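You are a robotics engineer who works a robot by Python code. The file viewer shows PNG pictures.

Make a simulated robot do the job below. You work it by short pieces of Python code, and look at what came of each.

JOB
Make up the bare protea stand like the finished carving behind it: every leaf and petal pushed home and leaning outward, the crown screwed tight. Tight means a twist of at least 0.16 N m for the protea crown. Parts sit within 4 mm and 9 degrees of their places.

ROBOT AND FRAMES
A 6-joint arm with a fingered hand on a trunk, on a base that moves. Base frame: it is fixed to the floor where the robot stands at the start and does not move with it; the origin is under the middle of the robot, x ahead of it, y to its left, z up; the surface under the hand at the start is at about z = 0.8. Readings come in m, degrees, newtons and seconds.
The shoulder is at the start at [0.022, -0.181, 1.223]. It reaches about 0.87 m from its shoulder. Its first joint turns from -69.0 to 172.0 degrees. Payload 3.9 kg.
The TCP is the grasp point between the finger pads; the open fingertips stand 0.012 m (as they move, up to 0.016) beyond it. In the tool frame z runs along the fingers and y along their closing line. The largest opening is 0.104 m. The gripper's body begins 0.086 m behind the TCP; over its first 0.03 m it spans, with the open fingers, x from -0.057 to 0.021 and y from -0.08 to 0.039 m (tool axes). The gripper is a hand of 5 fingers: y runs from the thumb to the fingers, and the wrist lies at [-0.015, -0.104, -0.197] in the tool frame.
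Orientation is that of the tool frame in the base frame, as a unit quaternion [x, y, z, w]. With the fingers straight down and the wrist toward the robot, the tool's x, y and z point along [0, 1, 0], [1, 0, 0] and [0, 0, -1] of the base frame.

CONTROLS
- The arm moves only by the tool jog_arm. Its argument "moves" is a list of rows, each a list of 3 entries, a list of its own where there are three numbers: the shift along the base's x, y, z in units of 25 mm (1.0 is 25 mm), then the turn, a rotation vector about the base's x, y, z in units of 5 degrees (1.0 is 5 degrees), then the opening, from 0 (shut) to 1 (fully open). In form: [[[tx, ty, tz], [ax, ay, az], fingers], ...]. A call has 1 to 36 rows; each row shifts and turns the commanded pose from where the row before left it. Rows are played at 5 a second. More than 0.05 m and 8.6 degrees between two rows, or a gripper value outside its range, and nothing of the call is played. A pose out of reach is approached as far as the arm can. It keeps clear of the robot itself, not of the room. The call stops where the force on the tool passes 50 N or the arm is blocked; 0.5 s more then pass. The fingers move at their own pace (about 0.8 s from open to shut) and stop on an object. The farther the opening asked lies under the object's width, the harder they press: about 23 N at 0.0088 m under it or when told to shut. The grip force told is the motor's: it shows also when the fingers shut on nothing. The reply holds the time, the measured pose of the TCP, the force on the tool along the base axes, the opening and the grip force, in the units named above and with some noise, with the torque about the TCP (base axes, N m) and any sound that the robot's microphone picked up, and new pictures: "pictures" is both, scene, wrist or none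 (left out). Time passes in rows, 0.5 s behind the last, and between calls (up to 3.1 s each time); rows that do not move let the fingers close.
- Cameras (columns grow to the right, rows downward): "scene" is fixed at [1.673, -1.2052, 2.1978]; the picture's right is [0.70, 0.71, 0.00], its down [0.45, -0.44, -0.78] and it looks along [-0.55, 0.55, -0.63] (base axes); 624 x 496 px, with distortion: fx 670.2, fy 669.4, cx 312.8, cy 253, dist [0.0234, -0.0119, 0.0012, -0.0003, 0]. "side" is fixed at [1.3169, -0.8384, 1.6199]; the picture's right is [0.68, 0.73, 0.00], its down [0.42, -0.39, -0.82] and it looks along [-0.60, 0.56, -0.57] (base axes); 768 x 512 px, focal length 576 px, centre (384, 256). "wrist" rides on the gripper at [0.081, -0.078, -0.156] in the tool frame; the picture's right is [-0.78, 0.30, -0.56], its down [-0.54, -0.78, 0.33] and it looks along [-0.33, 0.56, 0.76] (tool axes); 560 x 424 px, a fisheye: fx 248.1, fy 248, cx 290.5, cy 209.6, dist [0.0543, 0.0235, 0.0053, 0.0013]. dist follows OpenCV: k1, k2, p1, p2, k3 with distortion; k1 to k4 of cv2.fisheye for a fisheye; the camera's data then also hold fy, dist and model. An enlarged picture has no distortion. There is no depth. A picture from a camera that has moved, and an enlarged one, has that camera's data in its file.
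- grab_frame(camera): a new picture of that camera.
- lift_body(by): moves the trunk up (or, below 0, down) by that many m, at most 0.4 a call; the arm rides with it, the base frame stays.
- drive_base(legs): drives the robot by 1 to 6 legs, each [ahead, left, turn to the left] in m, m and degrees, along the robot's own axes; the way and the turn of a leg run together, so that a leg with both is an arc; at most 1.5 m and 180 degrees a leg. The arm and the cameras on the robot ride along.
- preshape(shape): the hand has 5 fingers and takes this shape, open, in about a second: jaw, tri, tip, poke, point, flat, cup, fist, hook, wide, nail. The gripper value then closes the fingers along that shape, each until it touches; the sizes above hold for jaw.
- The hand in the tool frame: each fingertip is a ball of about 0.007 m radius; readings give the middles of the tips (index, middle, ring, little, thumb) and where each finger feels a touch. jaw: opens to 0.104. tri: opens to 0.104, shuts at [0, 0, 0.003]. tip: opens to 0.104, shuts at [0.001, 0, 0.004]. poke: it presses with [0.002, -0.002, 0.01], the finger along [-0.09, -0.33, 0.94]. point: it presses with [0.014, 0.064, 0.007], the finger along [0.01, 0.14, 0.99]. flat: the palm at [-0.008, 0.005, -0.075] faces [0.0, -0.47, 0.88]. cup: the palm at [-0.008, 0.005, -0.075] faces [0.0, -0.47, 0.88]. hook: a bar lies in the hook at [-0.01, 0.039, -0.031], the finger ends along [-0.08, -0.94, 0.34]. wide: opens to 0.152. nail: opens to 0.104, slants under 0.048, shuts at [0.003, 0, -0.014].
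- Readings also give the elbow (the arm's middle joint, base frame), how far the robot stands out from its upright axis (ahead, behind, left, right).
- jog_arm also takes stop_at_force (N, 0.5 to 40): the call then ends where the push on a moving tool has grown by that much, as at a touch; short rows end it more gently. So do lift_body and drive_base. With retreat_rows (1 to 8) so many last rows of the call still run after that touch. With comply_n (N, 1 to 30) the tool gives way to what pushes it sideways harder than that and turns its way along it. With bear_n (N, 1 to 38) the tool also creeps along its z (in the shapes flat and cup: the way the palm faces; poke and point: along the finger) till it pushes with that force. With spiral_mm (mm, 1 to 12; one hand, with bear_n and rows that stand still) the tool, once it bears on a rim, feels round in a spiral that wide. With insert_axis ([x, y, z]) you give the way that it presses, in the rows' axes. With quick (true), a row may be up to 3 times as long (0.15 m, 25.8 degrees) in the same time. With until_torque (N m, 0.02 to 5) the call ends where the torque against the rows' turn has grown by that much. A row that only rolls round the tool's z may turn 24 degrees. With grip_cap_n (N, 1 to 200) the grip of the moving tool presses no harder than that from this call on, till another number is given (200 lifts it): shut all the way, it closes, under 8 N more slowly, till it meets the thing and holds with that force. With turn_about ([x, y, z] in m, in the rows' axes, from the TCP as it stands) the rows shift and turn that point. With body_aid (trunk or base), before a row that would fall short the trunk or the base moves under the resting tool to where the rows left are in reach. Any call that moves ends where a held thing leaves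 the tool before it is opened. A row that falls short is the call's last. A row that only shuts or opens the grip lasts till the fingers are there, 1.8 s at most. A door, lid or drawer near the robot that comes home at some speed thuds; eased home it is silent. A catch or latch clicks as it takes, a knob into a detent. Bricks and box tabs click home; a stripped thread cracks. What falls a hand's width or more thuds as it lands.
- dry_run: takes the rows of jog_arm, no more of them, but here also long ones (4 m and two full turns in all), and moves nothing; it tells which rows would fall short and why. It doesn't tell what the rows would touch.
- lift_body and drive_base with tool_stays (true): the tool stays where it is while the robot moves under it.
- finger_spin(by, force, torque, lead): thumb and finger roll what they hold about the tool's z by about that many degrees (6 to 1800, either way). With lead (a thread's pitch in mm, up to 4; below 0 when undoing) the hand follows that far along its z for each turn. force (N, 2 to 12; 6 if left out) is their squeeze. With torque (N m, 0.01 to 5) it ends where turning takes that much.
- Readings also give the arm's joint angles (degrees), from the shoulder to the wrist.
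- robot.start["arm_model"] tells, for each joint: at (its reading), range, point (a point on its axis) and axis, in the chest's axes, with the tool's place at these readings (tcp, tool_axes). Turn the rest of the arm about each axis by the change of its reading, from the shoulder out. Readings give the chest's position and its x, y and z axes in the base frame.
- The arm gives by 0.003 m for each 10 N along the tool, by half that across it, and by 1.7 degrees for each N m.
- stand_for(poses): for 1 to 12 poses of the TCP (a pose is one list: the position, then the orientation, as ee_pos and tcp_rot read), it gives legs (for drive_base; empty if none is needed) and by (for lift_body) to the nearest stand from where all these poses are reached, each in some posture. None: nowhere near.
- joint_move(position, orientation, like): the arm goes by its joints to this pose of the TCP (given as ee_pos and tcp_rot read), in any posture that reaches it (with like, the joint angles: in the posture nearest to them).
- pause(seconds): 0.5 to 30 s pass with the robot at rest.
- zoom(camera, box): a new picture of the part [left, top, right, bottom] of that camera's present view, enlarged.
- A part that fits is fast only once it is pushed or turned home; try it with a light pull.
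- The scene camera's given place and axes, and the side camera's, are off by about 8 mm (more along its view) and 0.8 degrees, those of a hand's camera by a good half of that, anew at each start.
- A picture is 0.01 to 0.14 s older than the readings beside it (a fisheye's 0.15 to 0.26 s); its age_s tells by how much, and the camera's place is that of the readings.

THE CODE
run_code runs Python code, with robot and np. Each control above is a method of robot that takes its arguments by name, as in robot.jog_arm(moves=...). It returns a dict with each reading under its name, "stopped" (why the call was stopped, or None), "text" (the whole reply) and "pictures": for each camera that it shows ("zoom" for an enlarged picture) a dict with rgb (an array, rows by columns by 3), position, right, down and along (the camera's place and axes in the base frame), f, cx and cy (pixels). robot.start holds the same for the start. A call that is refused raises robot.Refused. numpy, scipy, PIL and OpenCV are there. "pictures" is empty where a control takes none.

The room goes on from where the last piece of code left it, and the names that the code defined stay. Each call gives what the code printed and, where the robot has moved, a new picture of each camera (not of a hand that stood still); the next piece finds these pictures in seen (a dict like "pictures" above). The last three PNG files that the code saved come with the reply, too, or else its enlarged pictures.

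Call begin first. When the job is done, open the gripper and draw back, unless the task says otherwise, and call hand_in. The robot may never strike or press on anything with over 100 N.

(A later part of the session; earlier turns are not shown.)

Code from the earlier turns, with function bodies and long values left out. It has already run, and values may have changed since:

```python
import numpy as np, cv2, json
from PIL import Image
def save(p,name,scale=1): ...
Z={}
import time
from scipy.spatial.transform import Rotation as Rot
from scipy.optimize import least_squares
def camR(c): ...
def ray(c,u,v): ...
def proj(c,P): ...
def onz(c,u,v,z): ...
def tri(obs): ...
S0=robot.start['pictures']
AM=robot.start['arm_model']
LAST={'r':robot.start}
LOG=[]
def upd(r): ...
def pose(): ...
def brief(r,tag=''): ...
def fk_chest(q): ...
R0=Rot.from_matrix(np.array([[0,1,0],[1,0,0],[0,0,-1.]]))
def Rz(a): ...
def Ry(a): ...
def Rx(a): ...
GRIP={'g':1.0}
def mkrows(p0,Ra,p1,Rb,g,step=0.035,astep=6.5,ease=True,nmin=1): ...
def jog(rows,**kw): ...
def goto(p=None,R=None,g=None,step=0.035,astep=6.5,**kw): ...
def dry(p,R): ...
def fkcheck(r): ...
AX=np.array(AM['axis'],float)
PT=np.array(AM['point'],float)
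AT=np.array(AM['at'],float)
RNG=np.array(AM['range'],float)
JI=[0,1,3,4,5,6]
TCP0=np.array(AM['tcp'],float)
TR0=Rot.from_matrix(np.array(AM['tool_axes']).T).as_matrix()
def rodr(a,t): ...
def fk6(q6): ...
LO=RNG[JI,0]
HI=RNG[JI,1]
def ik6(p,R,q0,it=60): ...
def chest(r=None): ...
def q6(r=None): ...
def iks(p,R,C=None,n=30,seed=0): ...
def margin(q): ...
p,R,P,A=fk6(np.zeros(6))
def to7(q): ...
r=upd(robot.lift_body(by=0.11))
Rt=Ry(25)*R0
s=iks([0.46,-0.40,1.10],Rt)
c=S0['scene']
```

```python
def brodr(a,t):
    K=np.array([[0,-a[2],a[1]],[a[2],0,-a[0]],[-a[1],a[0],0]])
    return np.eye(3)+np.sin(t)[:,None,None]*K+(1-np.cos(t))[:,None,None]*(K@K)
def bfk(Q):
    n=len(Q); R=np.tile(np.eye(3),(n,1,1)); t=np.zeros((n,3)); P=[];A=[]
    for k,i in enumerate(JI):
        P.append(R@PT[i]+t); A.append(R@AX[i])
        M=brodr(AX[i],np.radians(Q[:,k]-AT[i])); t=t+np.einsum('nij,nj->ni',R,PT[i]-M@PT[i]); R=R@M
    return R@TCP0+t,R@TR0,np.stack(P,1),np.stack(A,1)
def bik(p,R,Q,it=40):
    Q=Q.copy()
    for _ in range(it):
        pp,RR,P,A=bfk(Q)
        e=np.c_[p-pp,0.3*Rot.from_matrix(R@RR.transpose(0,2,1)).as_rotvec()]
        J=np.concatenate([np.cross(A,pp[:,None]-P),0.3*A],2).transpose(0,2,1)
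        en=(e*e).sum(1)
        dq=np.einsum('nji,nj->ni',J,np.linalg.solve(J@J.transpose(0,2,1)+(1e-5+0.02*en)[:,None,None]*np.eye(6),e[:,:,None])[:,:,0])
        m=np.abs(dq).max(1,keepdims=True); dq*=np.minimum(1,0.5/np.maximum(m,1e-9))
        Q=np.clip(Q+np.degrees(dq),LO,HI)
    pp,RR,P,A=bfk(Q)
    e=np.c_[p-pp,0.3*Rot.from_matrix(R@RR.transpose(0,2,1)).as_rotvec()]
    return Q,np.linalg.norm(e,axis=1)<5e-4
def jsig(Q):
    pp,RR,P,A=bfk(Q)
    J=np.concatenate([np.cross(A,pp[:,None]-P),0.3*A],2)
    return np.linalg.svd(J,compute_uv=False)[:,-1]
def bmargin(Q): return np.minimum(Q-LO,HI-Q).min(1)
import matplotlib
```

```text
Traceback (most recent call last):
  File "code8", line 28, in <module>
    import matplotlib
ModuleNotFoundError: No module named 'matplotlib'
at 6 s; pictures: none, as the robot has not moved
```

```python
import os; print(os.cpu_count())
t0=time.time()
xs=np.arange(0.7,-0.11,-0.05); ys=np.arange(0.2,-0.91,-0.05)
def rmap(zrel,a,az,ns=8):
    X,Y=np.meshgrid(xs,ys,indexing='ij'); p=np.c_[X.ravel(),Y.ravel(),np.full(X.size,zrel)]
    R=(Rz(az)*Ry(a)*R0).as_matrix(); rng=np.random.default_rng(0)
    pp=np.repeat(p,ns,0); Q,ok=bik(pp,np.tile(R,(len(pp),1,1)),LO+(HI-LO)*rng.random((len(pp),6)))
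    m=np.where(ok,np.minimum(Q-LO,HI-Q)[:,:5].min(1),-1).reshape(-1,ns).max(1).reshape(X.shape)
    return m
for zrel in (-0.46,-0.35,-0.28,-0.17):
    m=rmap(zrel,36.5,0)
    print('zrel',zrel); print('      '+' '.join('%3d'%round(y*100) for y in ys))
    for x,row in zip(xs,m): print('%5.2f '%x+' '.join('  .' if v<0 else '%3d'%v for v in row))
print(time.time()-t0)
```

```text
2
zrel -0.46
       20  15  10   5   0  -5 -10 -15 -20 -25 -30 -35 -40 -45 -50 -55 -60 -65 -70 -75 -80 -85 -90
 0.70   .   .   .   .   .   .   .   .   .   .   .   .   .   .   .   .   .   .   .   .   .   .   .
 0.65   .   .   .   .   .   .   .   .   .   .   .   .   .   .   .   .   .   .   .   .   .   .   .
 0.60   .   .   .   .   .   .   .   .   .   .   .   .   .   .   .   .   .   .   .   .   .   .   .
 0.55   .   .   .   .   0   4   8  13  18  22  24  28   7   .   .   .   .   .   .   .   .   .   .
 0.50   .   .   0   .   .   1   6  12  14  14  15  17  20  25  13   .   .   .   .   .   .   .   .
 0.45   .   .   .   .   .   .   3   .   8   8   9  11  14  17  22  29   .   .   .   .   .   .   .
 0.40   .   .   .   .   .   .   0   7   5   4   5   8  20  24  26  22  29   .   .   .   .   .   .
 0.35   .   .   .   .   .   .   .   4   3   2   3   7  12  17  30  32  34  31   .   .   .   .   .
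 0.30   .   .   .   .   .   3   .   1   2  10  17   9  17  25  38   .  38  31   .   .   .   .   .
 0.25   .   .   .   .   .   0   .   .   7  14  23  33  43  14   .  38  47  44   .   .   .   .   .
 0.20   .   .   .   .   .   .   .   .  10  19  10  11   .   .   .   .   .   .  48   .   .   .   .
 0.15   .   .   .   .   .   .   .   .  10  13  18   .   .   .   .   .   .   .  27  43   .   .   .
 0.10   .   .   .   .   .   .   .   .   5   0   9   .   .   .   .   .   .   .   .  29   .   .   .
 0.05   .   .   .   .   .   .   .   .   1   4   .   .   .   .   .   .   .   .   .  21   .   .   .
-0.00   .   .   .   .   .   .   .   .   .   .   .   .   .   .   .   .   .   .   .   1   .   .   .
-0.05   .   .   .   .   .   .   .   .   .   .   .   .   .   .   .   .   .   .   .   .   .   .   .
-0.10   .   .   .   .   .   .   .   .   .   .   .   .   .   .   .   .   .   .   .   .   .   .   .
zrel -0.35
       20  15  10   5   0  -5 -10 -15 -20 -25 -30 -35 -40 -45 -50 -55 -60 -65 -70 -75 -80 -85 -90
 0.70   .   .   .   .   .   .   .   .   .   .   .   .   .   .   .   .   .   .   .   .   .   .   .
 0.65   .   .   .   .   .   .   .   .   .   .   .   .   .   .   .   .   .   .   .   .   .   .   .
 0.60   .   .   .   .   .   5   9  14  15  16  19  13   .   .   .   .   .   .   .   .   .   .   .
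 0.55   .   .   .   .   .   1   6   5   4   4   5   8   .  18   .   .   .   .   .   .   .   .   .
 0.50   .   .   .   .   .   .   0   .   .   .   .   .   8   9  12  23   .   .   .   .   .   .   .
 0.45   .   .   .   .   .   .   .   .   .   .   .   .   5   2   5  16  18   .   .   .   .   .   .
 0.40   .   .   .   .   .   .   .   .   .   .   .   .   2  11  14   8  11  19   .   .   .   .   .
 0.35   .   .   .   .   .   .   .   .   .   .   1  12   1   9  24  22  16  16  23   .   .   .   .
 0.30   .   .   .   .   .   .   .   .   .   3  12  23  30   .   .   .  37  30  26   .   .   .   .
 0.25   .   .   .   .   .   .   .   .   .   2  19   .   .   .   .   .   .   .   .  24   .   .   .
 0.20   .   .   .   .   .   .   .   .   .   8   .   .   .   .   .   .   .   .   .  36   .   .   .
 0.15   .   .   .   .   .   .   .   .   .   1   .   .   .   .   .   .   .   .   .   .   .   .   .
 0.10   .   .   .   .   .   .   .   .   .   .   .   .   .   .   .   .   .   .   .   .  33   .   .
 0.05   .   .   .   .   .   .   .   .   .   .   .   .   .   .   .   .   .   .   .   .   .   .   .
-0.00   .   .   .   .   .   .   .   .   .   .   .   .   .   .   .   .   .   .   .   .   .   .   .
-0.05   .   .   .   .   .   .   .   .   .   .   .   .   .   .   .   .   .   .   .   .   .   .   .
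-0.10   .   .   .   .   .   .   .   .   .   .   .   .   .   .   .   .   .   .   .   .   0   .   .
zrel -0.28
       20  15  10   5   0  -5 -10 -15 -20 -25 -30 -35 -40 -45 -50 -55 -60 -65 -70 -75 -80 -85 -90
 0.70   .   .   .   .   .   .   .   .   .   .   .   .   .   .   .   .   .   .   .   .   .   .   .
 0.65   .   .   .   .   .   .   .   .   .   .   .   .   .   .   .   .   .   .   .   .   .   .   .
 0.60   .   .   .   .   0   4   8   6   6   6   8  13   .   .   .   .   .   .   .   .   .   .   .
 0.55   .   .   .   .   .   0   .   .   .   .   .   .   .   8   .   .   .   .   .   .   .   .   .
 0.50   .   .   .   .   .   .   .   .   .   .   .   .   .   3   2  11   .   .   .   .   .   .   .
 0.45   .   .   .   .   .   .   .   .   .   .   .   .   .  13   4   8   8   .   .   .   .   .   .
 0.40   .   .   .   .   .   .   .   .   .   .   .   .   5   .  15   .  12  12   .   .   .   .   .
 0.35   .   .   .   .   .   .   .   .   .   .   9  12   .   7  37  38  26  18  12   .   .   .   .
 0.30   .   .   .   .   .   .   .   .   .   .  19  31   .   .   .   .   .  41  23   .   .   .   .
 0.25   .   .   .   .   .   .   .   .   .   .  17   .   .   .   .   .   .   .   .  21   .   .   .
 0.20   .   .   .   .   .   .   .   .   .   4   .   .   .   .   .   .   .   .   .   .   .   .   .
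 0.15   .   .   .   .   .   .   .   .   .   .   .   .   .   .   .   .   .   .   .   .  30   .   .
 0.10   .   .   .   .   .   .   .   .   .   .   .   .   .   .   .   .   .   .   .   .   .   .   .
 0.05   .   .   .   .   .   .   .   .   .   .   .   .   .   .   .   .   .   .   .   .   .   .   .
-0.00   .   .   .   .   .   .   .   .   .   .   .   .   .   .   .   .   .   .   .   .   .   .   .
-0.05   .   .   .   .   .   .   .   .   .   .   .   .   .   .   .   .   .   .   .   .   .   .   .
-0.10   .   .   .   .   .   .   .   .   .   .   .   .   .   .   .   .   .   .   .   .   .   .   .
zrel -0.17
       20  15  10   5   0  -5 -10 -15 -20 -25 -30 -35 -40 -45 -50 -55 -60 -65 -70 -75 -80 -85 -90
 0.70   .   .   .   .   .   .   .   .   .   .   .   .   .   .   .   .   .   .   .   .   .   .   .
 0.65   .   .   .   .   .   .   .   .   .   .   .   .   .   .   .   .   .   .   .   .   .   .   .
 0.60   .   .   .   .   0   0   .   .   .   .   .   3   .   .   .   .   .   .   .   .   .   .   .
 0.55   .   .   .   .   .   .   .   .   .   .   .   .   .   .   .   .   .   .   .   .   .   .   .
 0.50   .   .   .   .   .   .   .   .   .   .   .   .   2   .   .   1   .   .   .   .   .   .   .
 0.45   .   .   .   .   .   .   .   .   .   .   .   .   .  12   4  17   6   .   .   .   .   .   .
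 0.40   .   .   .   .   .   .   .   .   .   .   .   .   3   .  15   .  25  13   .   .   .   .   .
 0.35   .   .   .   .   .   .   .   .   .   .   .   5   .   .  36  36  35  31  14   .   .   .   .
 0.30   .   .   .   .   .   .   .   .   .   .  21  31   .   .   .   .   .  24  35   .   .   .   .
 0.25   .   .   .   .   .   .   .   .   .   .   .   .   .   .   .   .   .   .   .  32   .   .   .
 0.20   .   .   .   .   .   .   .   .   1   .   .   .   .   .   .   .   .   .   .   .   .   .   .
 0.15   .   .   .   .   .   .   .   .   .   .   .   .   .   .   .   .   .   .   .   .  20   .   .
 0.10   .   .   .   .   .   .   .   .   .   .   .   .   .   .   .   .   .   .   .   .   .   .   .
 0.05   .   .   .   .   .   .   .   .   .   .   .   .   .   .   .   .   .   .   .   .   .   .   .
-0.00   .   .   .   .   .   .   .   .   .   .   .   .   .   .   .   .   .   .   .   .   .   .   .
-0.05   .   .   .   .   .   .   .   .   .   .   .   .   .   .   .   .   .   .   .   .   .   .   .
-0.10   .   .   .   .   .   .   .   .   .   .   .   .   .   .   .   .   .   .   .   .   .   .   .
6.564645767211914
at 6 s; pictures: none, as the robot has not moved
```

```python
def zoom(cam,box,name=None):
    z=robot.zoom(camera=cam,box=[int(round(b)) for b in box])['pictures']['zoom']
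    if name: save(z,name)
    return z
w=seen['wrist']; save(w,'w.png',2.5)
a=zoom('wrist',[0,100,240,380],'a.png'); print({k:v for k,v in a.items() if k!='rgb'},a['rgb'].shape)
print({k:v for k,v in w.items() if k!='rgb'})
b=zoom('side',[180,40,420,300],'b.png')
```

```text
{'position': array([ 0.2439, -0.4874,  1.5754]), 'right': array([ 0.3088, -0.7781,  0.547 ]), 'down': array([-0.779 , -0.5369, -0.3239]), 'along': array([ 0.5458, -0.3261, -0.7719]), 'f': 195.0, 'cx': 417.9, 'cy': 141.7, 'age_s': 0.243} (560, 560, 3)
{'position': array([ 0.2439, -0.4874,  1.5754]), 'right': array([ 0.3088, -0.7781,  0.547 ]), 'down': array([-0.779 , -0.5369, -0.3239]), 'along': array([ 0.5458, -0.3261, -0.7719]), 'f': 248.1, 'cx': 290.5, 'cy': 209.6, 'fy': 248.0, 'dist': array([0.0543, 0.0235, 0.0053, 0.0013]), 'model': 'fisheye', 'age_s': 0.243}
at 6 s; pictures: w.png, a.png, b.png
```

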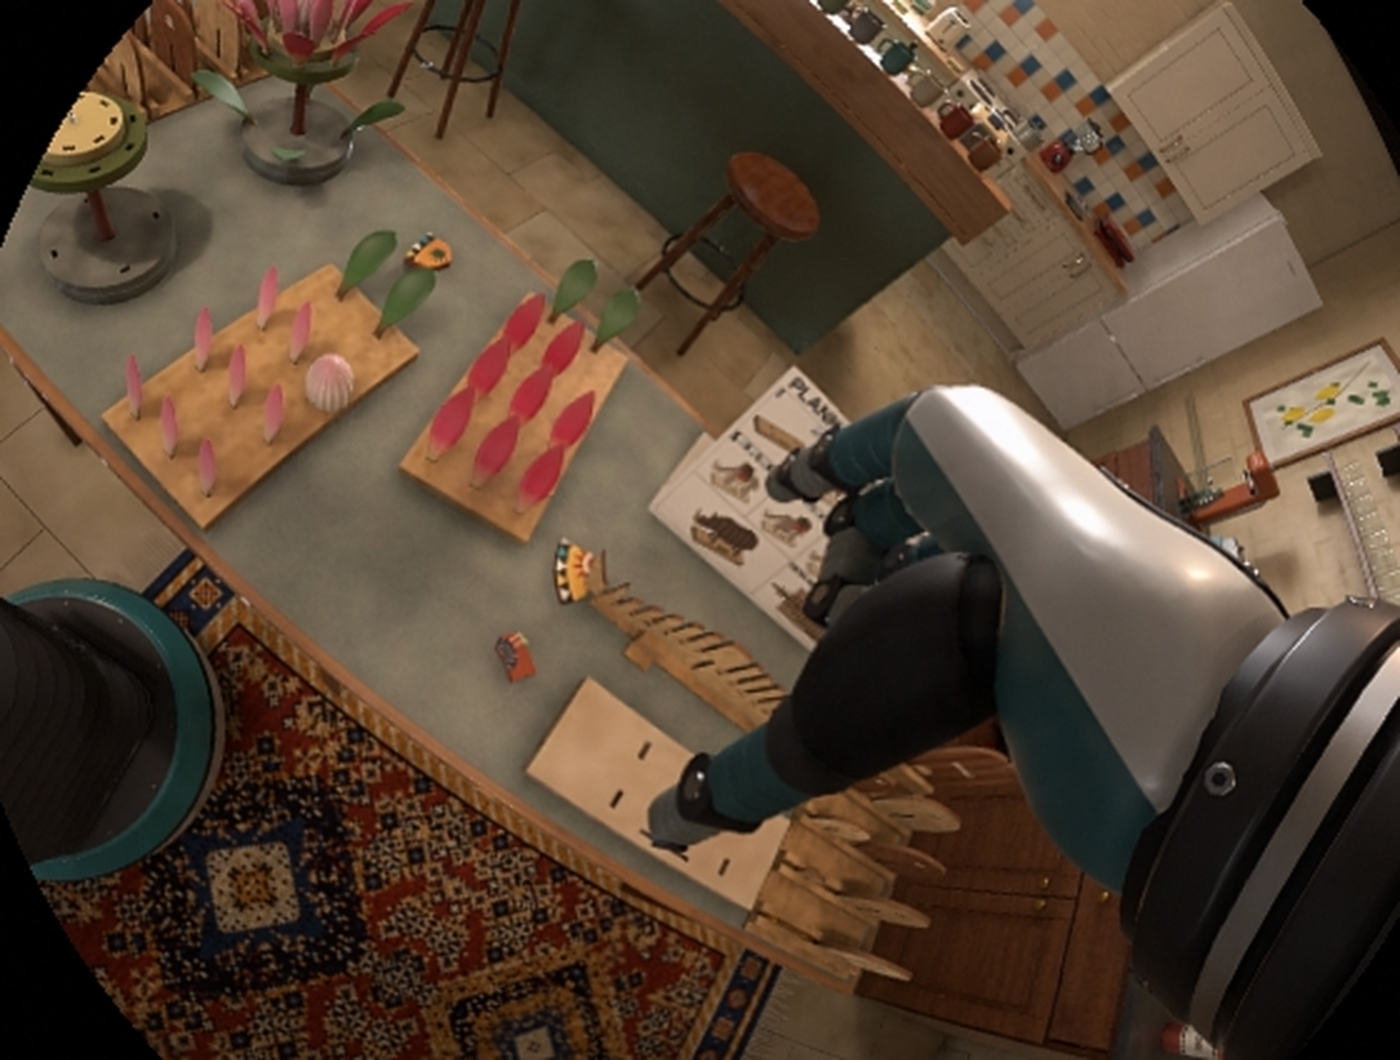

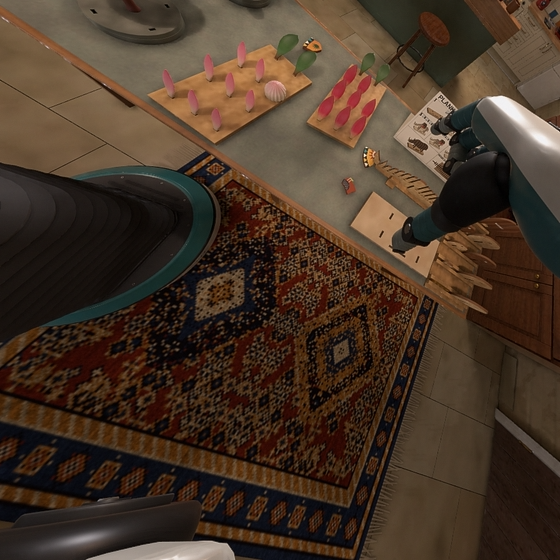

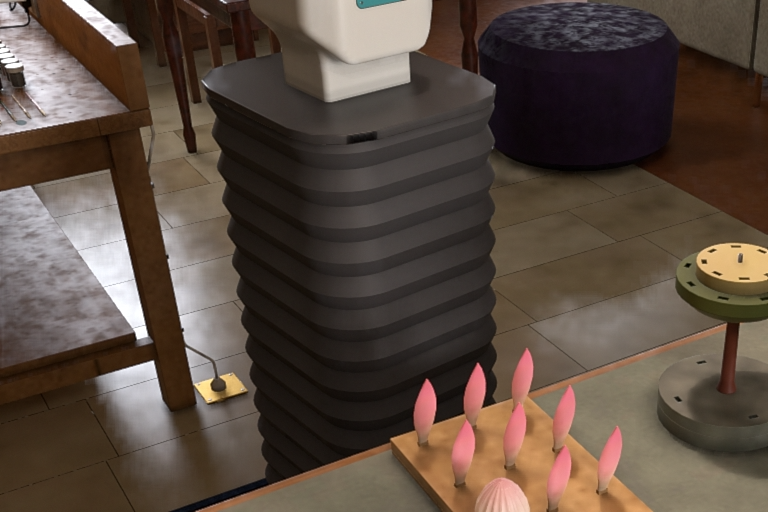

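```python
print('edge',[onz(w,u/2.5,v/2.5,0.8) for u,v in [(10,345),(200,555),(400,733),(620,882),(850,995)]])
print('leg',onz(w,77/2.5,442/2.5,0.0),onz(w,625/2.5,890/2.5,0.0),onz(w,720/2.5,935/2.5,0.75))
print('far edge',[onz(w,u/2.5,v/2.5,0.8) for u,v in [(345,95),(520,255),(700,415)]])
print('far legs', onz(S0['scene'],314,452,0.75), onz(S0['scene'],535,325,0.75), onz(S0['side'],625,510,0.0))
for z in (1.05,1.1): print('col top',[onz(b,u,v,z) for u,v in [(203,80),(310,143),(385,138),(493,92),(440,57)]])
print('workbench',[onz(S0['scene'],u,v,0.0) for u,v in [(131,236),(150,224)]], onz(S0['side'],197,247,0))
print('rug',[onz(w,u/2.5,v/2.5,0.0) for u,v in [(185,548),(778,968)]])
print('base',[onz(w,u/2.5,v/2.5,0.25) for u,v in [(100,580),(215,700),(150,850)]])
```

```text
edge [array([0.4076, 0.1467, 0.8   ]), array([ 0.342 , -0.2273,  0.8   ]), array([ 0.2886, -0.5324,  0.8   ]), array([ 0.2351, -0.8612,  0.8   ]), array([ 0.1694, -1.3168,  0.8   ])]
leg [0.4892 0.4672 0.    ] [ 0.2108 -1.2686  0.    ] [ 0.2081 -1.0701  0.75  ]
far edge [array([1.0873, 0.166 , 0.8   ]), array([ 1.0052, -0.2885,  0.8   ]), array([ 0.9489, -0.6951,  0.8   ])]
far legs [ 0.9702 -0.5047  0.75  ] [1.1232 0.2841 0.75  ] [1.0803 0.3753 0.    ]
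col top [array([-0.3717, -0.0203,  1.05  ]), array([-0.0213, -0.0486,  1.05  ]), array([0.0337, 0.0391, 1.05  ]), array([-0.014 ,  0.2788,  1.05  ]), array([-0.2116,  0.331 ,  1.05  ])]
col top [array([-0.2235, -0.0921,  1.1   ]), array([ 0.0961, -0.1179,  1.1   ]), array([ 0.1463, -0.0379,  1.1   ]), array([0.1027, 0.1808, 1.1   ]), array([-0.0775,  0.2284,  1.1   ])]
workbench [array([-1.04  ,  0.1101,  0.    ]), array([-1.0596,  0.2438,  0.    ])] [-1.1112  0.1226  0.    ]
rug [array([0.4368, 0.0806, 0.    ]), array([ 0.1268, -1.8404,  0.    ])]
base [array([0.2637, 0.0891, 0.25  ]), array([ 0.1977, -0.2256,  0.25  ]), array([-0.0941, -0.2589,  0.25  ])]
at 6 s; pictures: none, as the robot has not moved
```

```python
TN=np.array([0.9857,-0.1685]); TT=np.array([0.1685,0.9857])
def uv(p): return np.array([TN@p[:2],TT@p[:2]])
def fromuv(u,v): return u*TN+v*TT
def base(r=None): return np.array((r or LAST['r'])['robot x, y, heading'],float)
def drive_to(x,y,h,**kw):
    b=base(); out=None
    th=np.radians(b[2]); d=np.array([x,y])-b[:2]
    dh=(h-b[2]+180)%360-180
    legs=[]
    loc=[np.cos(th)*d[0]+np.sin(th)*d[1],-np.sin(th)*d[0]+np.cos(th)*d[1]]
    if np.hypot(*loc)>0.002: legs.append([float(loc[0]),float(loc[1]),0.0])
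    if abs(dh)>0.3: legs.append([0.0,0.0,float(dh)])
    if not legs: return LAST['r']
    r=upd(robot.drive_base(legs=legs,**kw))
    if r['stopped']: print('DRIVE STOPPED',r['stopped'])
    return r
x,y=fromuv(0.0,-0.15)
r=drive_to(x,y,80.3); print(r['text'])
Cp,Cr=chest()
for pc in ([0.37,-0.52,-0.15],[0.37,-0.52,-0.28],[0.33,-0.5,-0.46]):
  for az in (0,90,180,-90):
    s=iks(Cp+Cr@np.array(pc),Rz(az)*Ry(36.5)*R0); print(pc,az,[np.round(q).astype(int).tolist() for q in s])
```

```text
time_s: 11.0
ee_pos: [0.5896, 0.0752, 1.4169]
tcp_rot: [0.081, 0.997, 0.001, -0.002]
ft_force: [0.0, 0.0, -0.4]
torque: [-0.05, -0.01, 0.03]
finger_gap: 0.1042
grasp_force: 0.0
shape: tip
fingertips: [[0.0007, 0.0574, 0.0023], [-0.0096, -0.0046, -0.0469], [-0.0249, -0.0074, -0.0545], [-0.0359, -0.0082, -0.0615], [0.0003, -0.0604, 0.0021]]
joint angles: [62.4, 81.7, 0.0, 94.1, 83.7, -115.7, 4.4]
elbow: [0.4867, -0.163, 1.3381]
trunk travel left (down, up): [-0.438, 0.019]
robot x, y, heading: [-0.026, -0.1452, 80.6]
stands out: [0.386, 0.304, 0.29, 0.632]
chest position: [-0.0232, -0.1736, 1.3403]
chest axes: [[0.164, 0.9865, -0.002], [-0.9864, 0.164, 0.0044], [0.0047, 0.0012, 1.0]]
[0.37, -0.52, -0.15] 0 [[26, 81, 78, -106, 113, -113], [1, 100, 78, -82, 93, -112]]
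[0.37, -0.52, -0.15] 90 [[-16, 123, 97, 120, -70, -3], [-20, 116, 75, -61, 77, 157]]
[0.37, -0.52, -0.15] 180 [[-9, 111, 88, -70, 82, 78], [-4, 113, 111, 110, -79, -80]]
[0.37, -0.52, -0.15] -90 []
[0.37, -0.52, -0.28] 0 [[-3, 86, 78, -95, 86, -111], [-15, 94, 78, -84, 77, -111]]
[0.37, -0.52, -0.28] 90 [[21, 65, 76, -120, 105, 157], [17, 59, 98, 61, -112, -2], [-33, 120, 99, 113, -53, 1], [-38, 114, 76, -58, 59, 156]]
[0.37, -0.52, -0.28] 180 [[10, 72, 88, -109, 100, 79], [-21, 106, 113, 96, -65, -75], [4, 71, 112, 74, -102, -78], [-28, 108, 88, -71, 63, 79]]
[0.37, -0.52, -0.28] -90 []
[0.33, -0.5, -0.46] 0 [[-12, 67, 75, -111, 73, -113], [-16, 62, 98, 59, -79, 88]]
[0.33, -0.5, -0.46] 90 [[2, 57, 73, -123, 82, 157], [-1, 48, 94, 47, -91, -7]]
[0.33, -0.5, -0.46] 180 [[-7, 60, 85, -120, 81, 77], [-10, 49, 106, 48, -91, -88], [-64, 120, 108, 80, -24, -55]]
[0.33, -0.5, -0.46] -90 [[-23, 73, 87, -107, 67, -12], [-60, 107, 87, -71, 32, -12], [-29, 70, 110, 61, -70, -169], [-53, 100, 111, 71, -40, -154]]
at 11 s; pictures: scene, wrist, side
```

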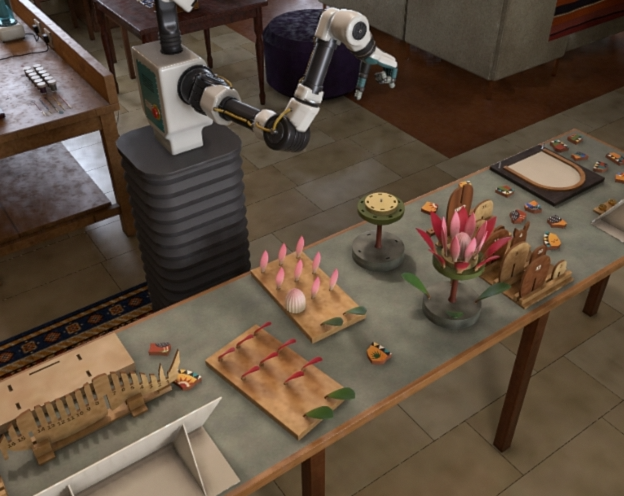

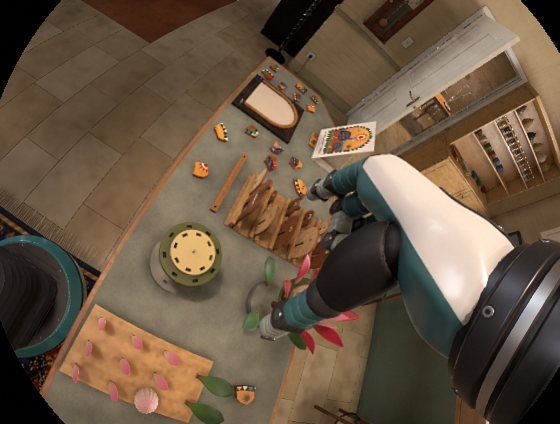

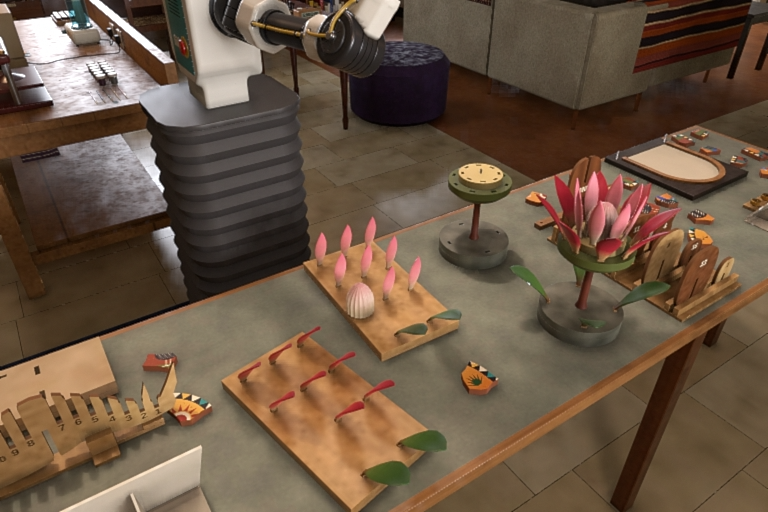

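```python
def qpose(q,C=None):
    Cp,Cr=C or chest(); p,R,P,A=fk6(np.asarray(q,float)); return Cp+Cr@p,Rot.from_matrix(Cr@R)
def biks(p,R,C=None,n=40,seed=0):
    Cp,Cr=C or chest(); rng=np.random.default_rng(seed)
    pc=Cr.T@(np.asarray(p)-Cp); Rc=Cr.T@R.as_matrix()
    Q,ok=bik(np.tile(pc,(n,1)),np.tile(Rc,(n,1,1)),LO+(HI-LO)*rng.random((n,6)),60)
    out=[]
    for q in Q[ok]:
        if all(np.abs(q-o).max()>3 for o in out): out.append(q)
    return out
def showiks(p,R,C=None):
    s=biks(p,R,C)
    print(np.round(p,3),[ (np.round(q).astype(int).tolist(),round(margin(q)),round(float(jsig(q[None])[0]),3)) for q in s]); return s
def jmove(p,R,q):
    r=upd(robot.joint_move(position=[float(x) for x in p],orientation=[float(x) for x in R.as_quat()],like=to7(q)))
    if r['stopped']: print('JM STOPPED',r['stopped'])
    return r
w=seen['wrist']
print(tri([(w,191,252),(Z['stand'],388,85)]))
ST=np.array([0.565,0.173,1.005])
for az in (0,45,90,135,180):
    R=Rz(az)*Ry(36.5)*R0
    p=ST-R.apply([0.02,0.03,0.10]); print(az); showiks(p,R)
```

```text
(array([0.5752, 0.1565, 1.0184]), [0.002380646683127383, 0.0023806466831275])
0
[0.6   0.153 1.103] [([38, 64, 60, -132, 111, -128], 4, 0.062), ([-40, 116, 60, -50, 67, -128], 26, 0.062), ([-36, 123, 81, 126, -60, 73], 24, 0.045)]
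45
[0.604 0.184 1.103] [([-54, 138, 61, 152, -60, 14], 9, 0.049)]
90
[0.585 0.208 1.103] [([58, 46, 48, -156, 112, 138], 3, 0.069), ([-60, 134, 47, -24, 66, 139], 6, 0.064), ([-58, 145, 58, 159, -60, -29], 2, 0.054)]
135
[0.554 0.212 1.103] [([-52, 135, 62, -30, 60, 104], 12, 0.082)]
180
[0.53  0.193 1.103] [([-42, 131, 79, -44, 56, 71], 16, 0.091), ([-40, 144, 96, 140, -46, -94], 3, 0.06)]
at 11 s; pictures: none, as the robot has not moved
```

```python
R=Rz(0)*Ry(36.5)*R0; p=np.array([0.60,0.15,1.2])
s=showiks(p,R)
q=[x for x in s if x[1]>95 and x[3]>0][0]
r=jmove(p,R,q); print(r['text']); print(fkcheck(r))
```

```text
[0.6  0.15 1.2 ] [([-28, 118, 58, -54, 80, -127], 29, 0.067), ([-24, 125, 79, 127, -72, 72], 22, 0.053)]
time_s: 15.8
ee_pos: [0.5982, 0.1509, 1.201]
tcp_rot: [0.67, 0.673, -0.222, -0.221]
ft_force: [-0.4, 0.5, -0.3]
torque: [-0.01, -0.03, 0.02]
finger_gap: 0.1042
grasp_force: 0.2
shape: tip
fingertips: [[0.0007, 0.0574, 0.0023], [-0.0096, -0.0046, -0.0469], [-0.0249, -0.0074, -0.0545], [-0.0359, -0.0082, -0.0615], [0.0003, -0.0604, 0.0021]]
joint angles: [-23.4, 122.9, 0.0, 78.2, 125.8, -73.0, 70.2]
elbow: [0.4473, -0.1134, 1.4893]
trunk travel left (down, up): [-0.438, 0.019]
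robot x, y, heading: [-0.026, -0.1452, 80.5]
stands out: [0.437, 0.304, 0.29, 0.655]
chest position: [-0.0234, -0.1736, 1.3405]
chest axes: [[0.1652, 0.9863, -0.002], [-0.9862, 0.1653, 0.0043], [0.0045, 0.0013, 1.0]]
(array([ 0.0125, -0.0109, -0.007 ]), array([ 0.6545,  0.6257, -0.0748]))
at 16 s; pictures: scene, wrist, side
```

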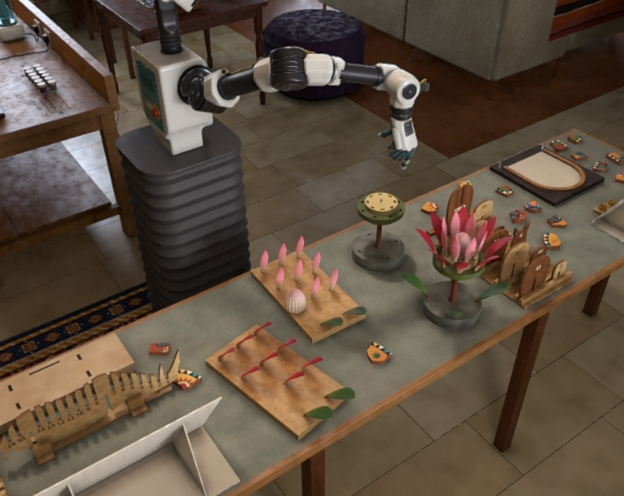

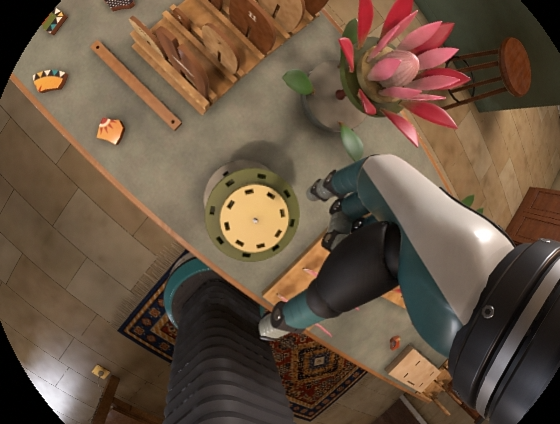

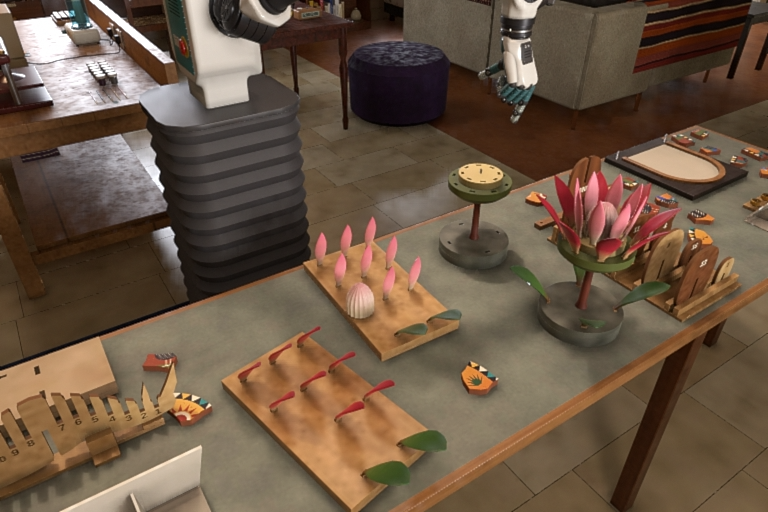

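```python
CORR={'R':np.eye(3),'t':np.zeros(3)}
def chest_raw(r): return np.array(r['chest position']),Rot.from_matrix(np.array(r['chest axes']).T).as_matrix()
def chest(r=None):
    Cp,Cr=chest_raw(r or LAST['r']); return Cp+Cr@CORR['t'],Cr@CORR['R']
def fitcorr():
    L=[x for x in LOG if 'joint angles' in x]
    def res(x):
        Rc=Rot.from_rotvec(x[:3]).as_matrix(); o=[]
        for r in L:
            Cp,Cr=chest_raw(r); p,R,_,_=fk6(q6(r))
            o+=list(Cp+Cr@(x[3:]+Rc@p)-r['ee_pos'])+list(0.2*(Rot.from_matrix(Cr@Rc@R)*Rot.from_quat(r['tcp_rot']).inv()).as_rotvec())
        return np.array(o)
    s=least_squares(res,np.zeros(6)); CORR['R']=Rot.from_rotvec(s.x[:3]).as_matrix(); CORR['t']=s.x[3:]
    print(s.x,np.abs(s.fun).max(),s.fun.std())
fitcorr()
a=zoom('wrist',[195,160,310,275],'a.png'); b=zoom('wrist',[280,0,480,170],'b.png')
print({k:v for k,v in a.items() if k!='rgb'},a['rgb'].shape)
c=zoom('side',[450,0,600,130],'c.png')
```

```text
[-0.0101  0.0084 -0.0014  0.0103  0.0141  0.0042] 0.0020371897889639445 0.0004751908126950999
{'position': array([0.6307, 0.2327, 1.3708]), 'right': array([ 0.5731, -0.7734,  0.271 ]), 'down': array([-0.8195, -0.5379,  0.1976]), 'along': array([-0.007 , -0.3353, -0.9421]), 'f': 1139.1, 'cx': 467.1, 'cy': 240.2, 'age_s': 0.235} (560, 560, 3)
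at 16 s; pictures: a.png, b.png, c.png
```

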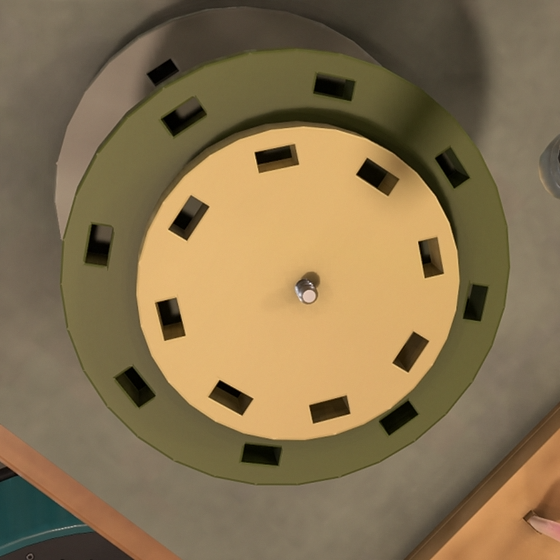

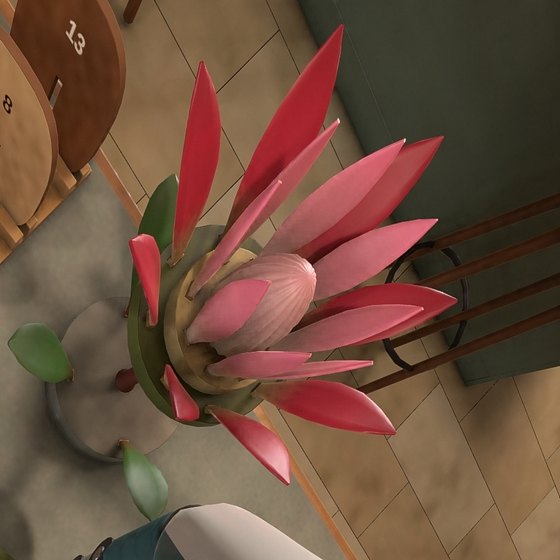

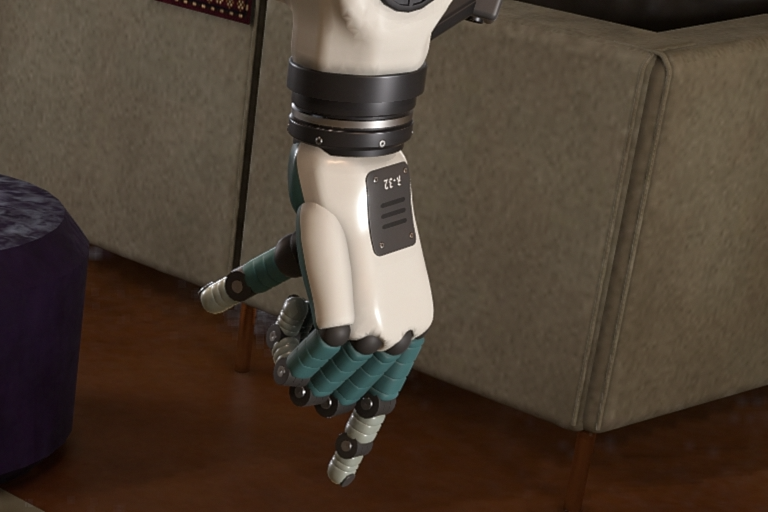

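```python
def tochest(p,R,C=None):
    Cp,Cr=C or chest(); return Cr.T@(np.asarray(p)-Cp),Cr.T@R.as_matrix()
def track(path,q0=None,C=None):
    q=q6() if q0 is None else np.array(q0,float); out=[]
    for p,R in path:
        pc,Rc=tochest(p,R,C); q2,ok=ik6(pc,Rc,q)
        if not ok or np.abs(q2-q).max()>25: return None
        q=q2; out.append(q)
    return np.array(out)
def line(p0,Ra,p1,Rb,ds=0.015,da=3):
    dp=np.asarray(p1)-p0; rv=(Rb*Ra.inv()).as_rotvec()
    n=max(1,int(np.ceil(max(np.linalg.norm(dp)/ds,np.degrees(np.linalg.norm(rv))/da))))
    return [(p0+dp*k/n,Rot.from_rotvec(rv*k/n)*Ra) for k in range(1,n+1)]
def linecheck(p,R):
    p0,Ra=pose(); Q=track(line(p0,Ra,p,R))
    if Q is None: return None
    return Q[-1],float(bmargin(Q).min()),float(jsig(Q).min())
def pathrows(path,g,p0=None,Ra=None):
    if p0 is None: p0,Ra=pose()
    rows=[]
    for p,R in path:
        rows.append([((p-p0)/0.025).tolist(),((R*Ra.inv()).as_rotvec(degrees=True)/5).tolist(),float(g)]); p0,Ra=p,R
    return rows
def shot(cam,P,half,name=None):
    """zoom round 3D point P with half size (m)"""
    if cam=='wrist':
        p,R=pose(); c=dict(WC); c['position']=p+R.apply(WCT['p']); M=R.as_matrix()@WCT['R'].T
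        c['right'],c['down'],c['along']=M.T
        W,H=560,424
    else: c=S0[cam]; H,W=c['rgb'].shape[:2]
    u,v=proj(c,P)[0]; d=np.linalg.norm(np.asarray(P)-c['position']); h=max(half/d*c['f'],8)
    hx=h*(1.5 if cam=='side' else 1.258 if cam=='scene' else 1)
    box=[max(0,u-hx),max(0,v-h),min(W,u+hx),min(H,v+h)]
    z=zoom(cam,box,name); z['cam']=cam; z['tcp']=pose(); z['rd']=LOG[-1]
    return z
WC={k:v for k,v in S0['wrist'].items() if k!='rgb'}
p,R=pose(); w=seen['wrist']
WCT={'p':R.inv().apply(w['position']-p),'R':camR(w)@R.as_matrix()}
print(WCT)
ST=np.array([0.572,0.16,1.012])
cands=[]
for az,a,tp in [(0,36.5,[0.03,0.0,0.10]),(0,20,[0.03,0.02,0.08]),(0,55,[0.02,0.0,0.10]),(-30,36,[0.04,0.0,0.08]),(-60,36,[0.03,0.02,0.1]),(-90,36,[0.03,0.02,0.1]),(-60,15,[0.03,0.02,0.1]),(30,36,[0.03,0.0,0.1]),(60,36,[0.03,0.0,0.1]),(60,15,[0.03,0.0,0.1]),(90,36,[0.03,0.0,0.1]),(120,36,[0.03,0.0,0.1]),(150,36,[0.03,0.0,0.1]),(180,36,[0.03,0.0,0.1]),(180,50,[0.03,0.0,0.1])]:
    R=Rz(az)*Ry(a)*R0; p=ST-R.apply(tp); print(az,a,end=' '); showiks(p,R)
```

```text
{'p': array([ 0.0817, -0.0746, -0.156 ]), 'R': array([[-0.776 ,  0.2966, -0.5567],
       [-0.5342, -0.7782,  0.3302],
       [-0.3353,  0.5537,  0.7623]])}
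0 36.5 [0.631 0.13  1.092] [([35, 68, 52, -129, 105, -136], 10, 0.052), ([30, 62, 74, 54, -111, 65], 4, 0.041), ([-43, 112, 53, -48, 67, -136], 23, 0.052), ([-38, 118, 74, 126, -61, 65], 28, 0.037)]
0 20 [0.581 0.13  1.094] [([8, 82, 83, -115, 92, -108], 23, 0.028), ([-15, 102, 82, -93, 72, -103], 43, 0.031)]
0 55 [0.654 0.14  1.069] []
-30 36 [0.593 0.102 1.077] []
-60 36 [0.567 0.108 1.105] []
-90 36 [0.542 0.117 1.105] []
-60 15 [0.549 0.139 1.114] [([-33, 123, 80, -70, 78, -43], 24, 0.085), ([-30, 127, 104, 109, -73, 159], 13, 0.064)]
30 36 [0.638 0.163 1.093] [([51, 48, 54, 30, -111, 22], 4, 0.044), ([-58, 132, 54, 153, -61, 21], 8, 0.039)]
60 36 [0.627 0.196 1.093] [([64, 51, 31, -160, 102, 158], 4, 0.041), ([62, 40, 42, 19, -107, -10], 8, 0.038)]
60 15 [0.611 0.167 1.109] [([13, 73, 94, 64, -84, 24], 31, 0.028), ([-16, 102, 95, 88, -54, 31], 45, 0.028)]
90 36 [0.602 0.219 1.093] [([62, 46, 37, -159, 105, 133], 5, 0.052), ([61, 35, 47, 18, -110, -35], 5, 0.048)]
120 36 [0.569 0.226 1.093] [([54, 45, 52, -153, 111, 113], 4, 0.076), ([-60, 135, 52, -23, 62, 111], 6, 0.07)]
150 36 [0.536 0.215 1.093] [([-50, 134, 68, -33, 56, 91], 13, 0.085), ([-49, 147, 82, 152, -48, -76], 0, 0.064)]
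180 36 [0.513 0.19  1.093] [([-41, 128, 82, -46, 54, 72], 19, 0.088), ([-39, 141, 100, 135, -44, -91], 6, 0.054)]
180 50 [0.495 0.19  1.076] [([-44, 137, 91, -62, 45, 94], 10, 0.091), ([-41, 143, 114, 101, -38, -55], 4, 0.054)]
at 16 s; pictures: none, as the robot has not moved
```

```python
def settle(t=0.5): return upd(robot.pause(seconds=t))
def mv(p,R,g=None,tol=0.0012,atol=0.5,step=0.035,astep=6.5,check=True,**kw):
    p=np.asarray(p,float)
    if check:
        lc=linecheck(p,R)
        if lc is None or lc[1]<1.5: raise RuntimeError('line not feasible %s'%(lc,))
    r=goto(p,R,g,step,astep,**kw)
    if r['stopped']: return r
    if 'out of reach' in r['text']: print('SHORT',[l for l in r['text'].split('\n') if 'reach' in l])
    return r
def perr(p,R):
    p0,Ra=pose(); return (p0-p)*1000,(Ra*R.inv()).as_rotvec(degrees=True)
CAL=[]
def calshot():
    r=settle(0.8); z=shot('wrist',ST,0.085); z['full']=robot.grab_frame(camera='wrist')['pictures']['wrist']; CAL.append(z)
    p,R=pose(); print('cam in tool',R.inv().apply(z['position']-p))
calshot()
for az,a,tp in [(0,36.5,[0.03,0.0,0.11]),(10,36.5,[0.06,-0.04,0.12]),(20,25,[0.03,0.03,0.1]),(5,42,[-0.01,0.0,0.14])]:
    R=Rz(az)*Ry(a)*R0; p=ST-R.apply(tp); lc=linecheck(p,R); print(az,a,p,lc)
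    if lc and lc[1]>4 and lc[2]>0.02:
        r=mv(p,R); print(perr(p,R)); calshot(); print(perr(p,R))
def sheet(zs,name,cols=3,size=420):
    ims=[cv2.resize(np.asarray(z['rgb'] if isinstance(z,dict) else z),(size,int(size*np.asarray(z['rgb'] if isinstance(z,dict) else z).shape[0]/np.asarray(z['rgb'] if isinstance(z,dict) else z).shape[1])),interpolation=cv2.INTER_AREA) for z in zs]
    h=max(i.shape[0] for i in ims); rows=(len(ims)+cols-1)//cols
    S=np.zeros((rows*h,cols*size,3),np.uint8)
    for k,i in enumerate(ims): S[(k//cols)*h:(k//cols)*h+i.shape[0],(k%cols)*size:(k%cols+1)*size]=i
    Image.fromarray(S).save(name)
sheet(CAL,'a.png')
```

```text
cam in tool [ 0.0817 -0.075  -0.1558]
0 36.5 [0.6374 0.13   1.1004] (array([-38.2325, 119.2051,  71.7954, 128.2673, -61.6859,  62.863 ]), 25.17415370656404, 0.03714377082692259)
(array([ 3.3695, -0.4   , -1.3243]), array([-0.0246,  0.1905, -0.3333]))
cam in tool [ 0.0818 -0.0765 -0.1551]
(array([ 3.3695,  0.1   , -1.2243]), array([ 0.0008,  0.0112, -0.2562]))
10 36.5 [0.6844 0.1189 1.0847] (array([-60.9773, 126.4168,  44.9855, 154.0587, -64.8104,  31.9509]), 5.022703640277925, 0.02813534535117202)
(array([-0.679 ,  0.9101, -0.6699]), array([ 0.0876, -0.1882, -0.2002]))
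cam in tool [ 0.0799 -0.0764 -0.1554]
(array([-0.879 ,  1.1101,  0.4301]), array([ 0.0876, -0.1882, -0.2002]))
20 25 [0.5964 0.137  1.1153] (array([-12.7104, 101.3506,  97.2908,  87.5718, -71.7032,  71.1724]), 15.904342941626417, 0.02630227735282079)
(array([-0.5242, -5.1644, -0.4093]), array([-0.146 ,  0.1122,  0.134 ]))
cam in tool [ 0.0825 -0.0753 -0.1547]
(array([-0.3242, -4.8644, -0.6093]), array([-0.0544,  0.048 ,  0.1198]))
5 42 [0.6645 0.1781 1.116 ] None
at 24 s; pictures: scene, wrist, side, a.png
```

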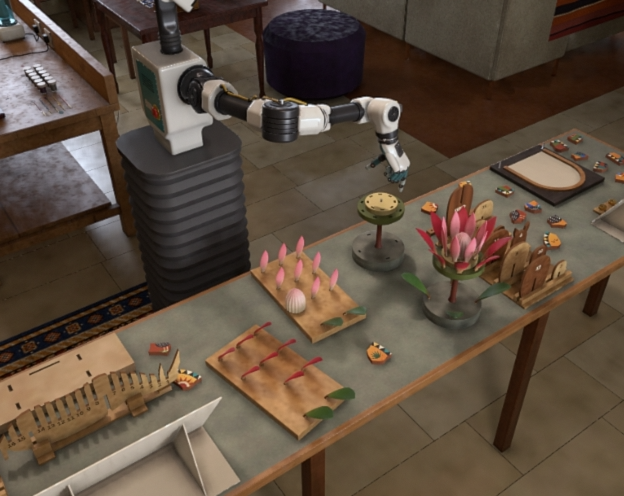

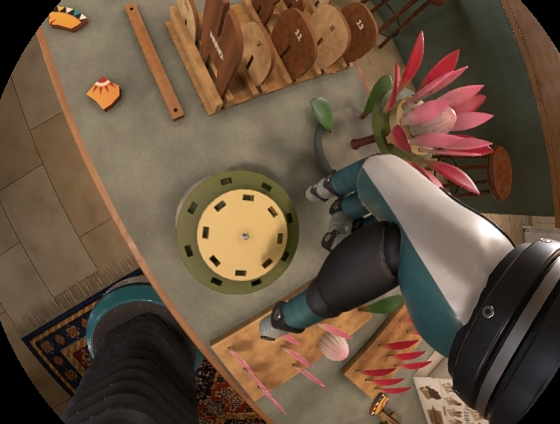

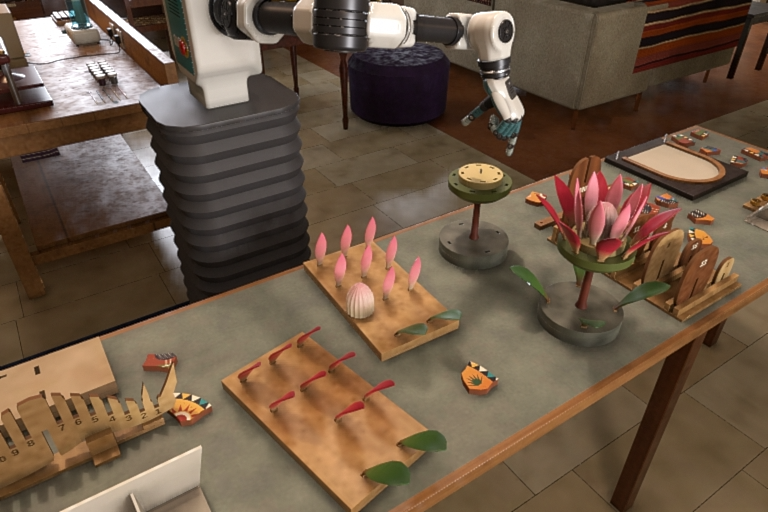

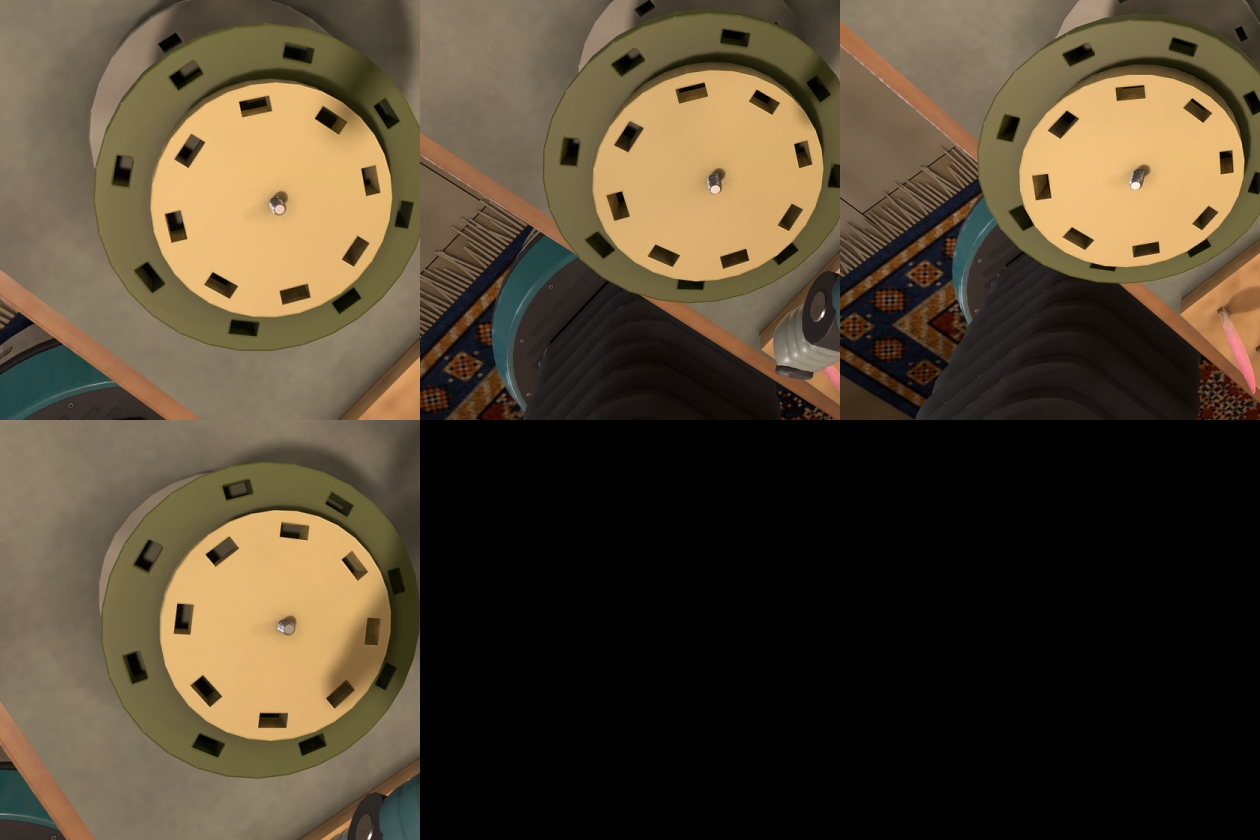

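```python
def yellow_slots(z,dbg=None):
    im=np.asarray(z['rgb']).astype(np.float32)
    r_,g_,b_=im[...,0],im[...,1],im[...,2]
    m=((r_>150)&(g_>0.70*r_)&(g_<0.9*r_)&(b_<0.62*r_)).astype(np.uint8)
    n,lab,st,ce=cv2.connectedComponentsWithStats(m); k=1+np.argmax(st[1:,4])
    hull=cv2.convexHull(np.argwhere(lab==k)[:,::-1].astype(np.int32)); M=np.zeros_like(m); cv2.fillConvexPoly(M,hull,1)
    rad=np.sqrt(M.sum()/np.pi); ks=int(rad*0.3)|1
    M=cv2.erode(M,np.ones((5,5),np.uint8))
    L=r_+g_; bg=cv2.morphologyEx(cv2.GaussianBlur(L,(0,0),1.0),cv2.MORPH_CLOSE,cv2.getStructuringElement(cv2.MORPH_ELLIPSE,(ks,ks)))
    h=((L<0.8*bg)&(M>0)).astype(np.uint8)
    n,lab,st,ce=cv2.connectedComponentsWithStats(h); out=[]
    c0=np.argwhere(M>0)[:,::-1].mean(0)
    for i in range(1,n):
        if st[i,4]<0.008*rad**2 or np.linalg.norm(ce[i]-c0)<0.45*rad: continue
        hl=cv2.convexHull(np.argwhere(lab==i)[:,::-1].astype(np.int32)); mm=cv2.moments(hl)
        out.append((mm['m10']/mm['m00'],mm['m01']/mm['m00']))
    return np.array(out)
for z in CAL:
    z['ys']=yellow_slots(z); print(len(z['ys']))
    for zz in (1.0,1.012):
        P=np.array([onz(z,u,v,zz) for u,v in z['ys']]); c=P.mean(0); d=P-c
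        print(zz,c,np.hypot(d[:,0],d[:,1]).mean(),np.sort(np.degrees(np.arctan2(d[:,1],d[:,0]))).round(1))
```

```text
8
1.0 [0.5847 0.1389 1.    ] 0.04440871821305596 [-178.7 -133.7  -88.6  -43.6    1.3   46.4   91.4  136.4]
1.012 [0.5862 0.142  1.012 ] 0.04297037916162094 [-178.7 -133.7  -88.6  -43.6    1.3   46.4   91.4  136.4]
8
1.0 [0.5805 0.1379 1.    ] 0.04539394803898994 [-178.8 -133.7  -88.7  -43.6    1.3   46.3   91.4  136.4]
1.012 [0.5846 0.1412 1.012 ] 0.04337194589916857 [-178.8 -133.7  -88.7  -43.6    1.3   46.3   91.4  136.4]
8
1.0 [0.5783 0.1388 1.    ] 0.04565220584580607 [-178.7 -133.6  -88.6  -43.6    1.3   46.5   91.5  136.4]
1.012 [0.584  0.1419 1.012 ] 0.0435089097967072 [-178.7 -133.6  -88.6  -43.6    1.3   46.5   91.5  136.4]
8
1.0 [0.5882 0.1413 1.    ] 0.04503731087300554 [-178.3 -133.6  -87.6  -43.9    1.2   46.3   91.6  136.7]
1.012 [0.5872 0.1442 1.012 ] 0.04315224728571547 [-178.3 -133.6  -87.6  -43.9    1.2   46.3   91.6  136.7]
at 24 s; pictures: none, as the robot has not moved
```

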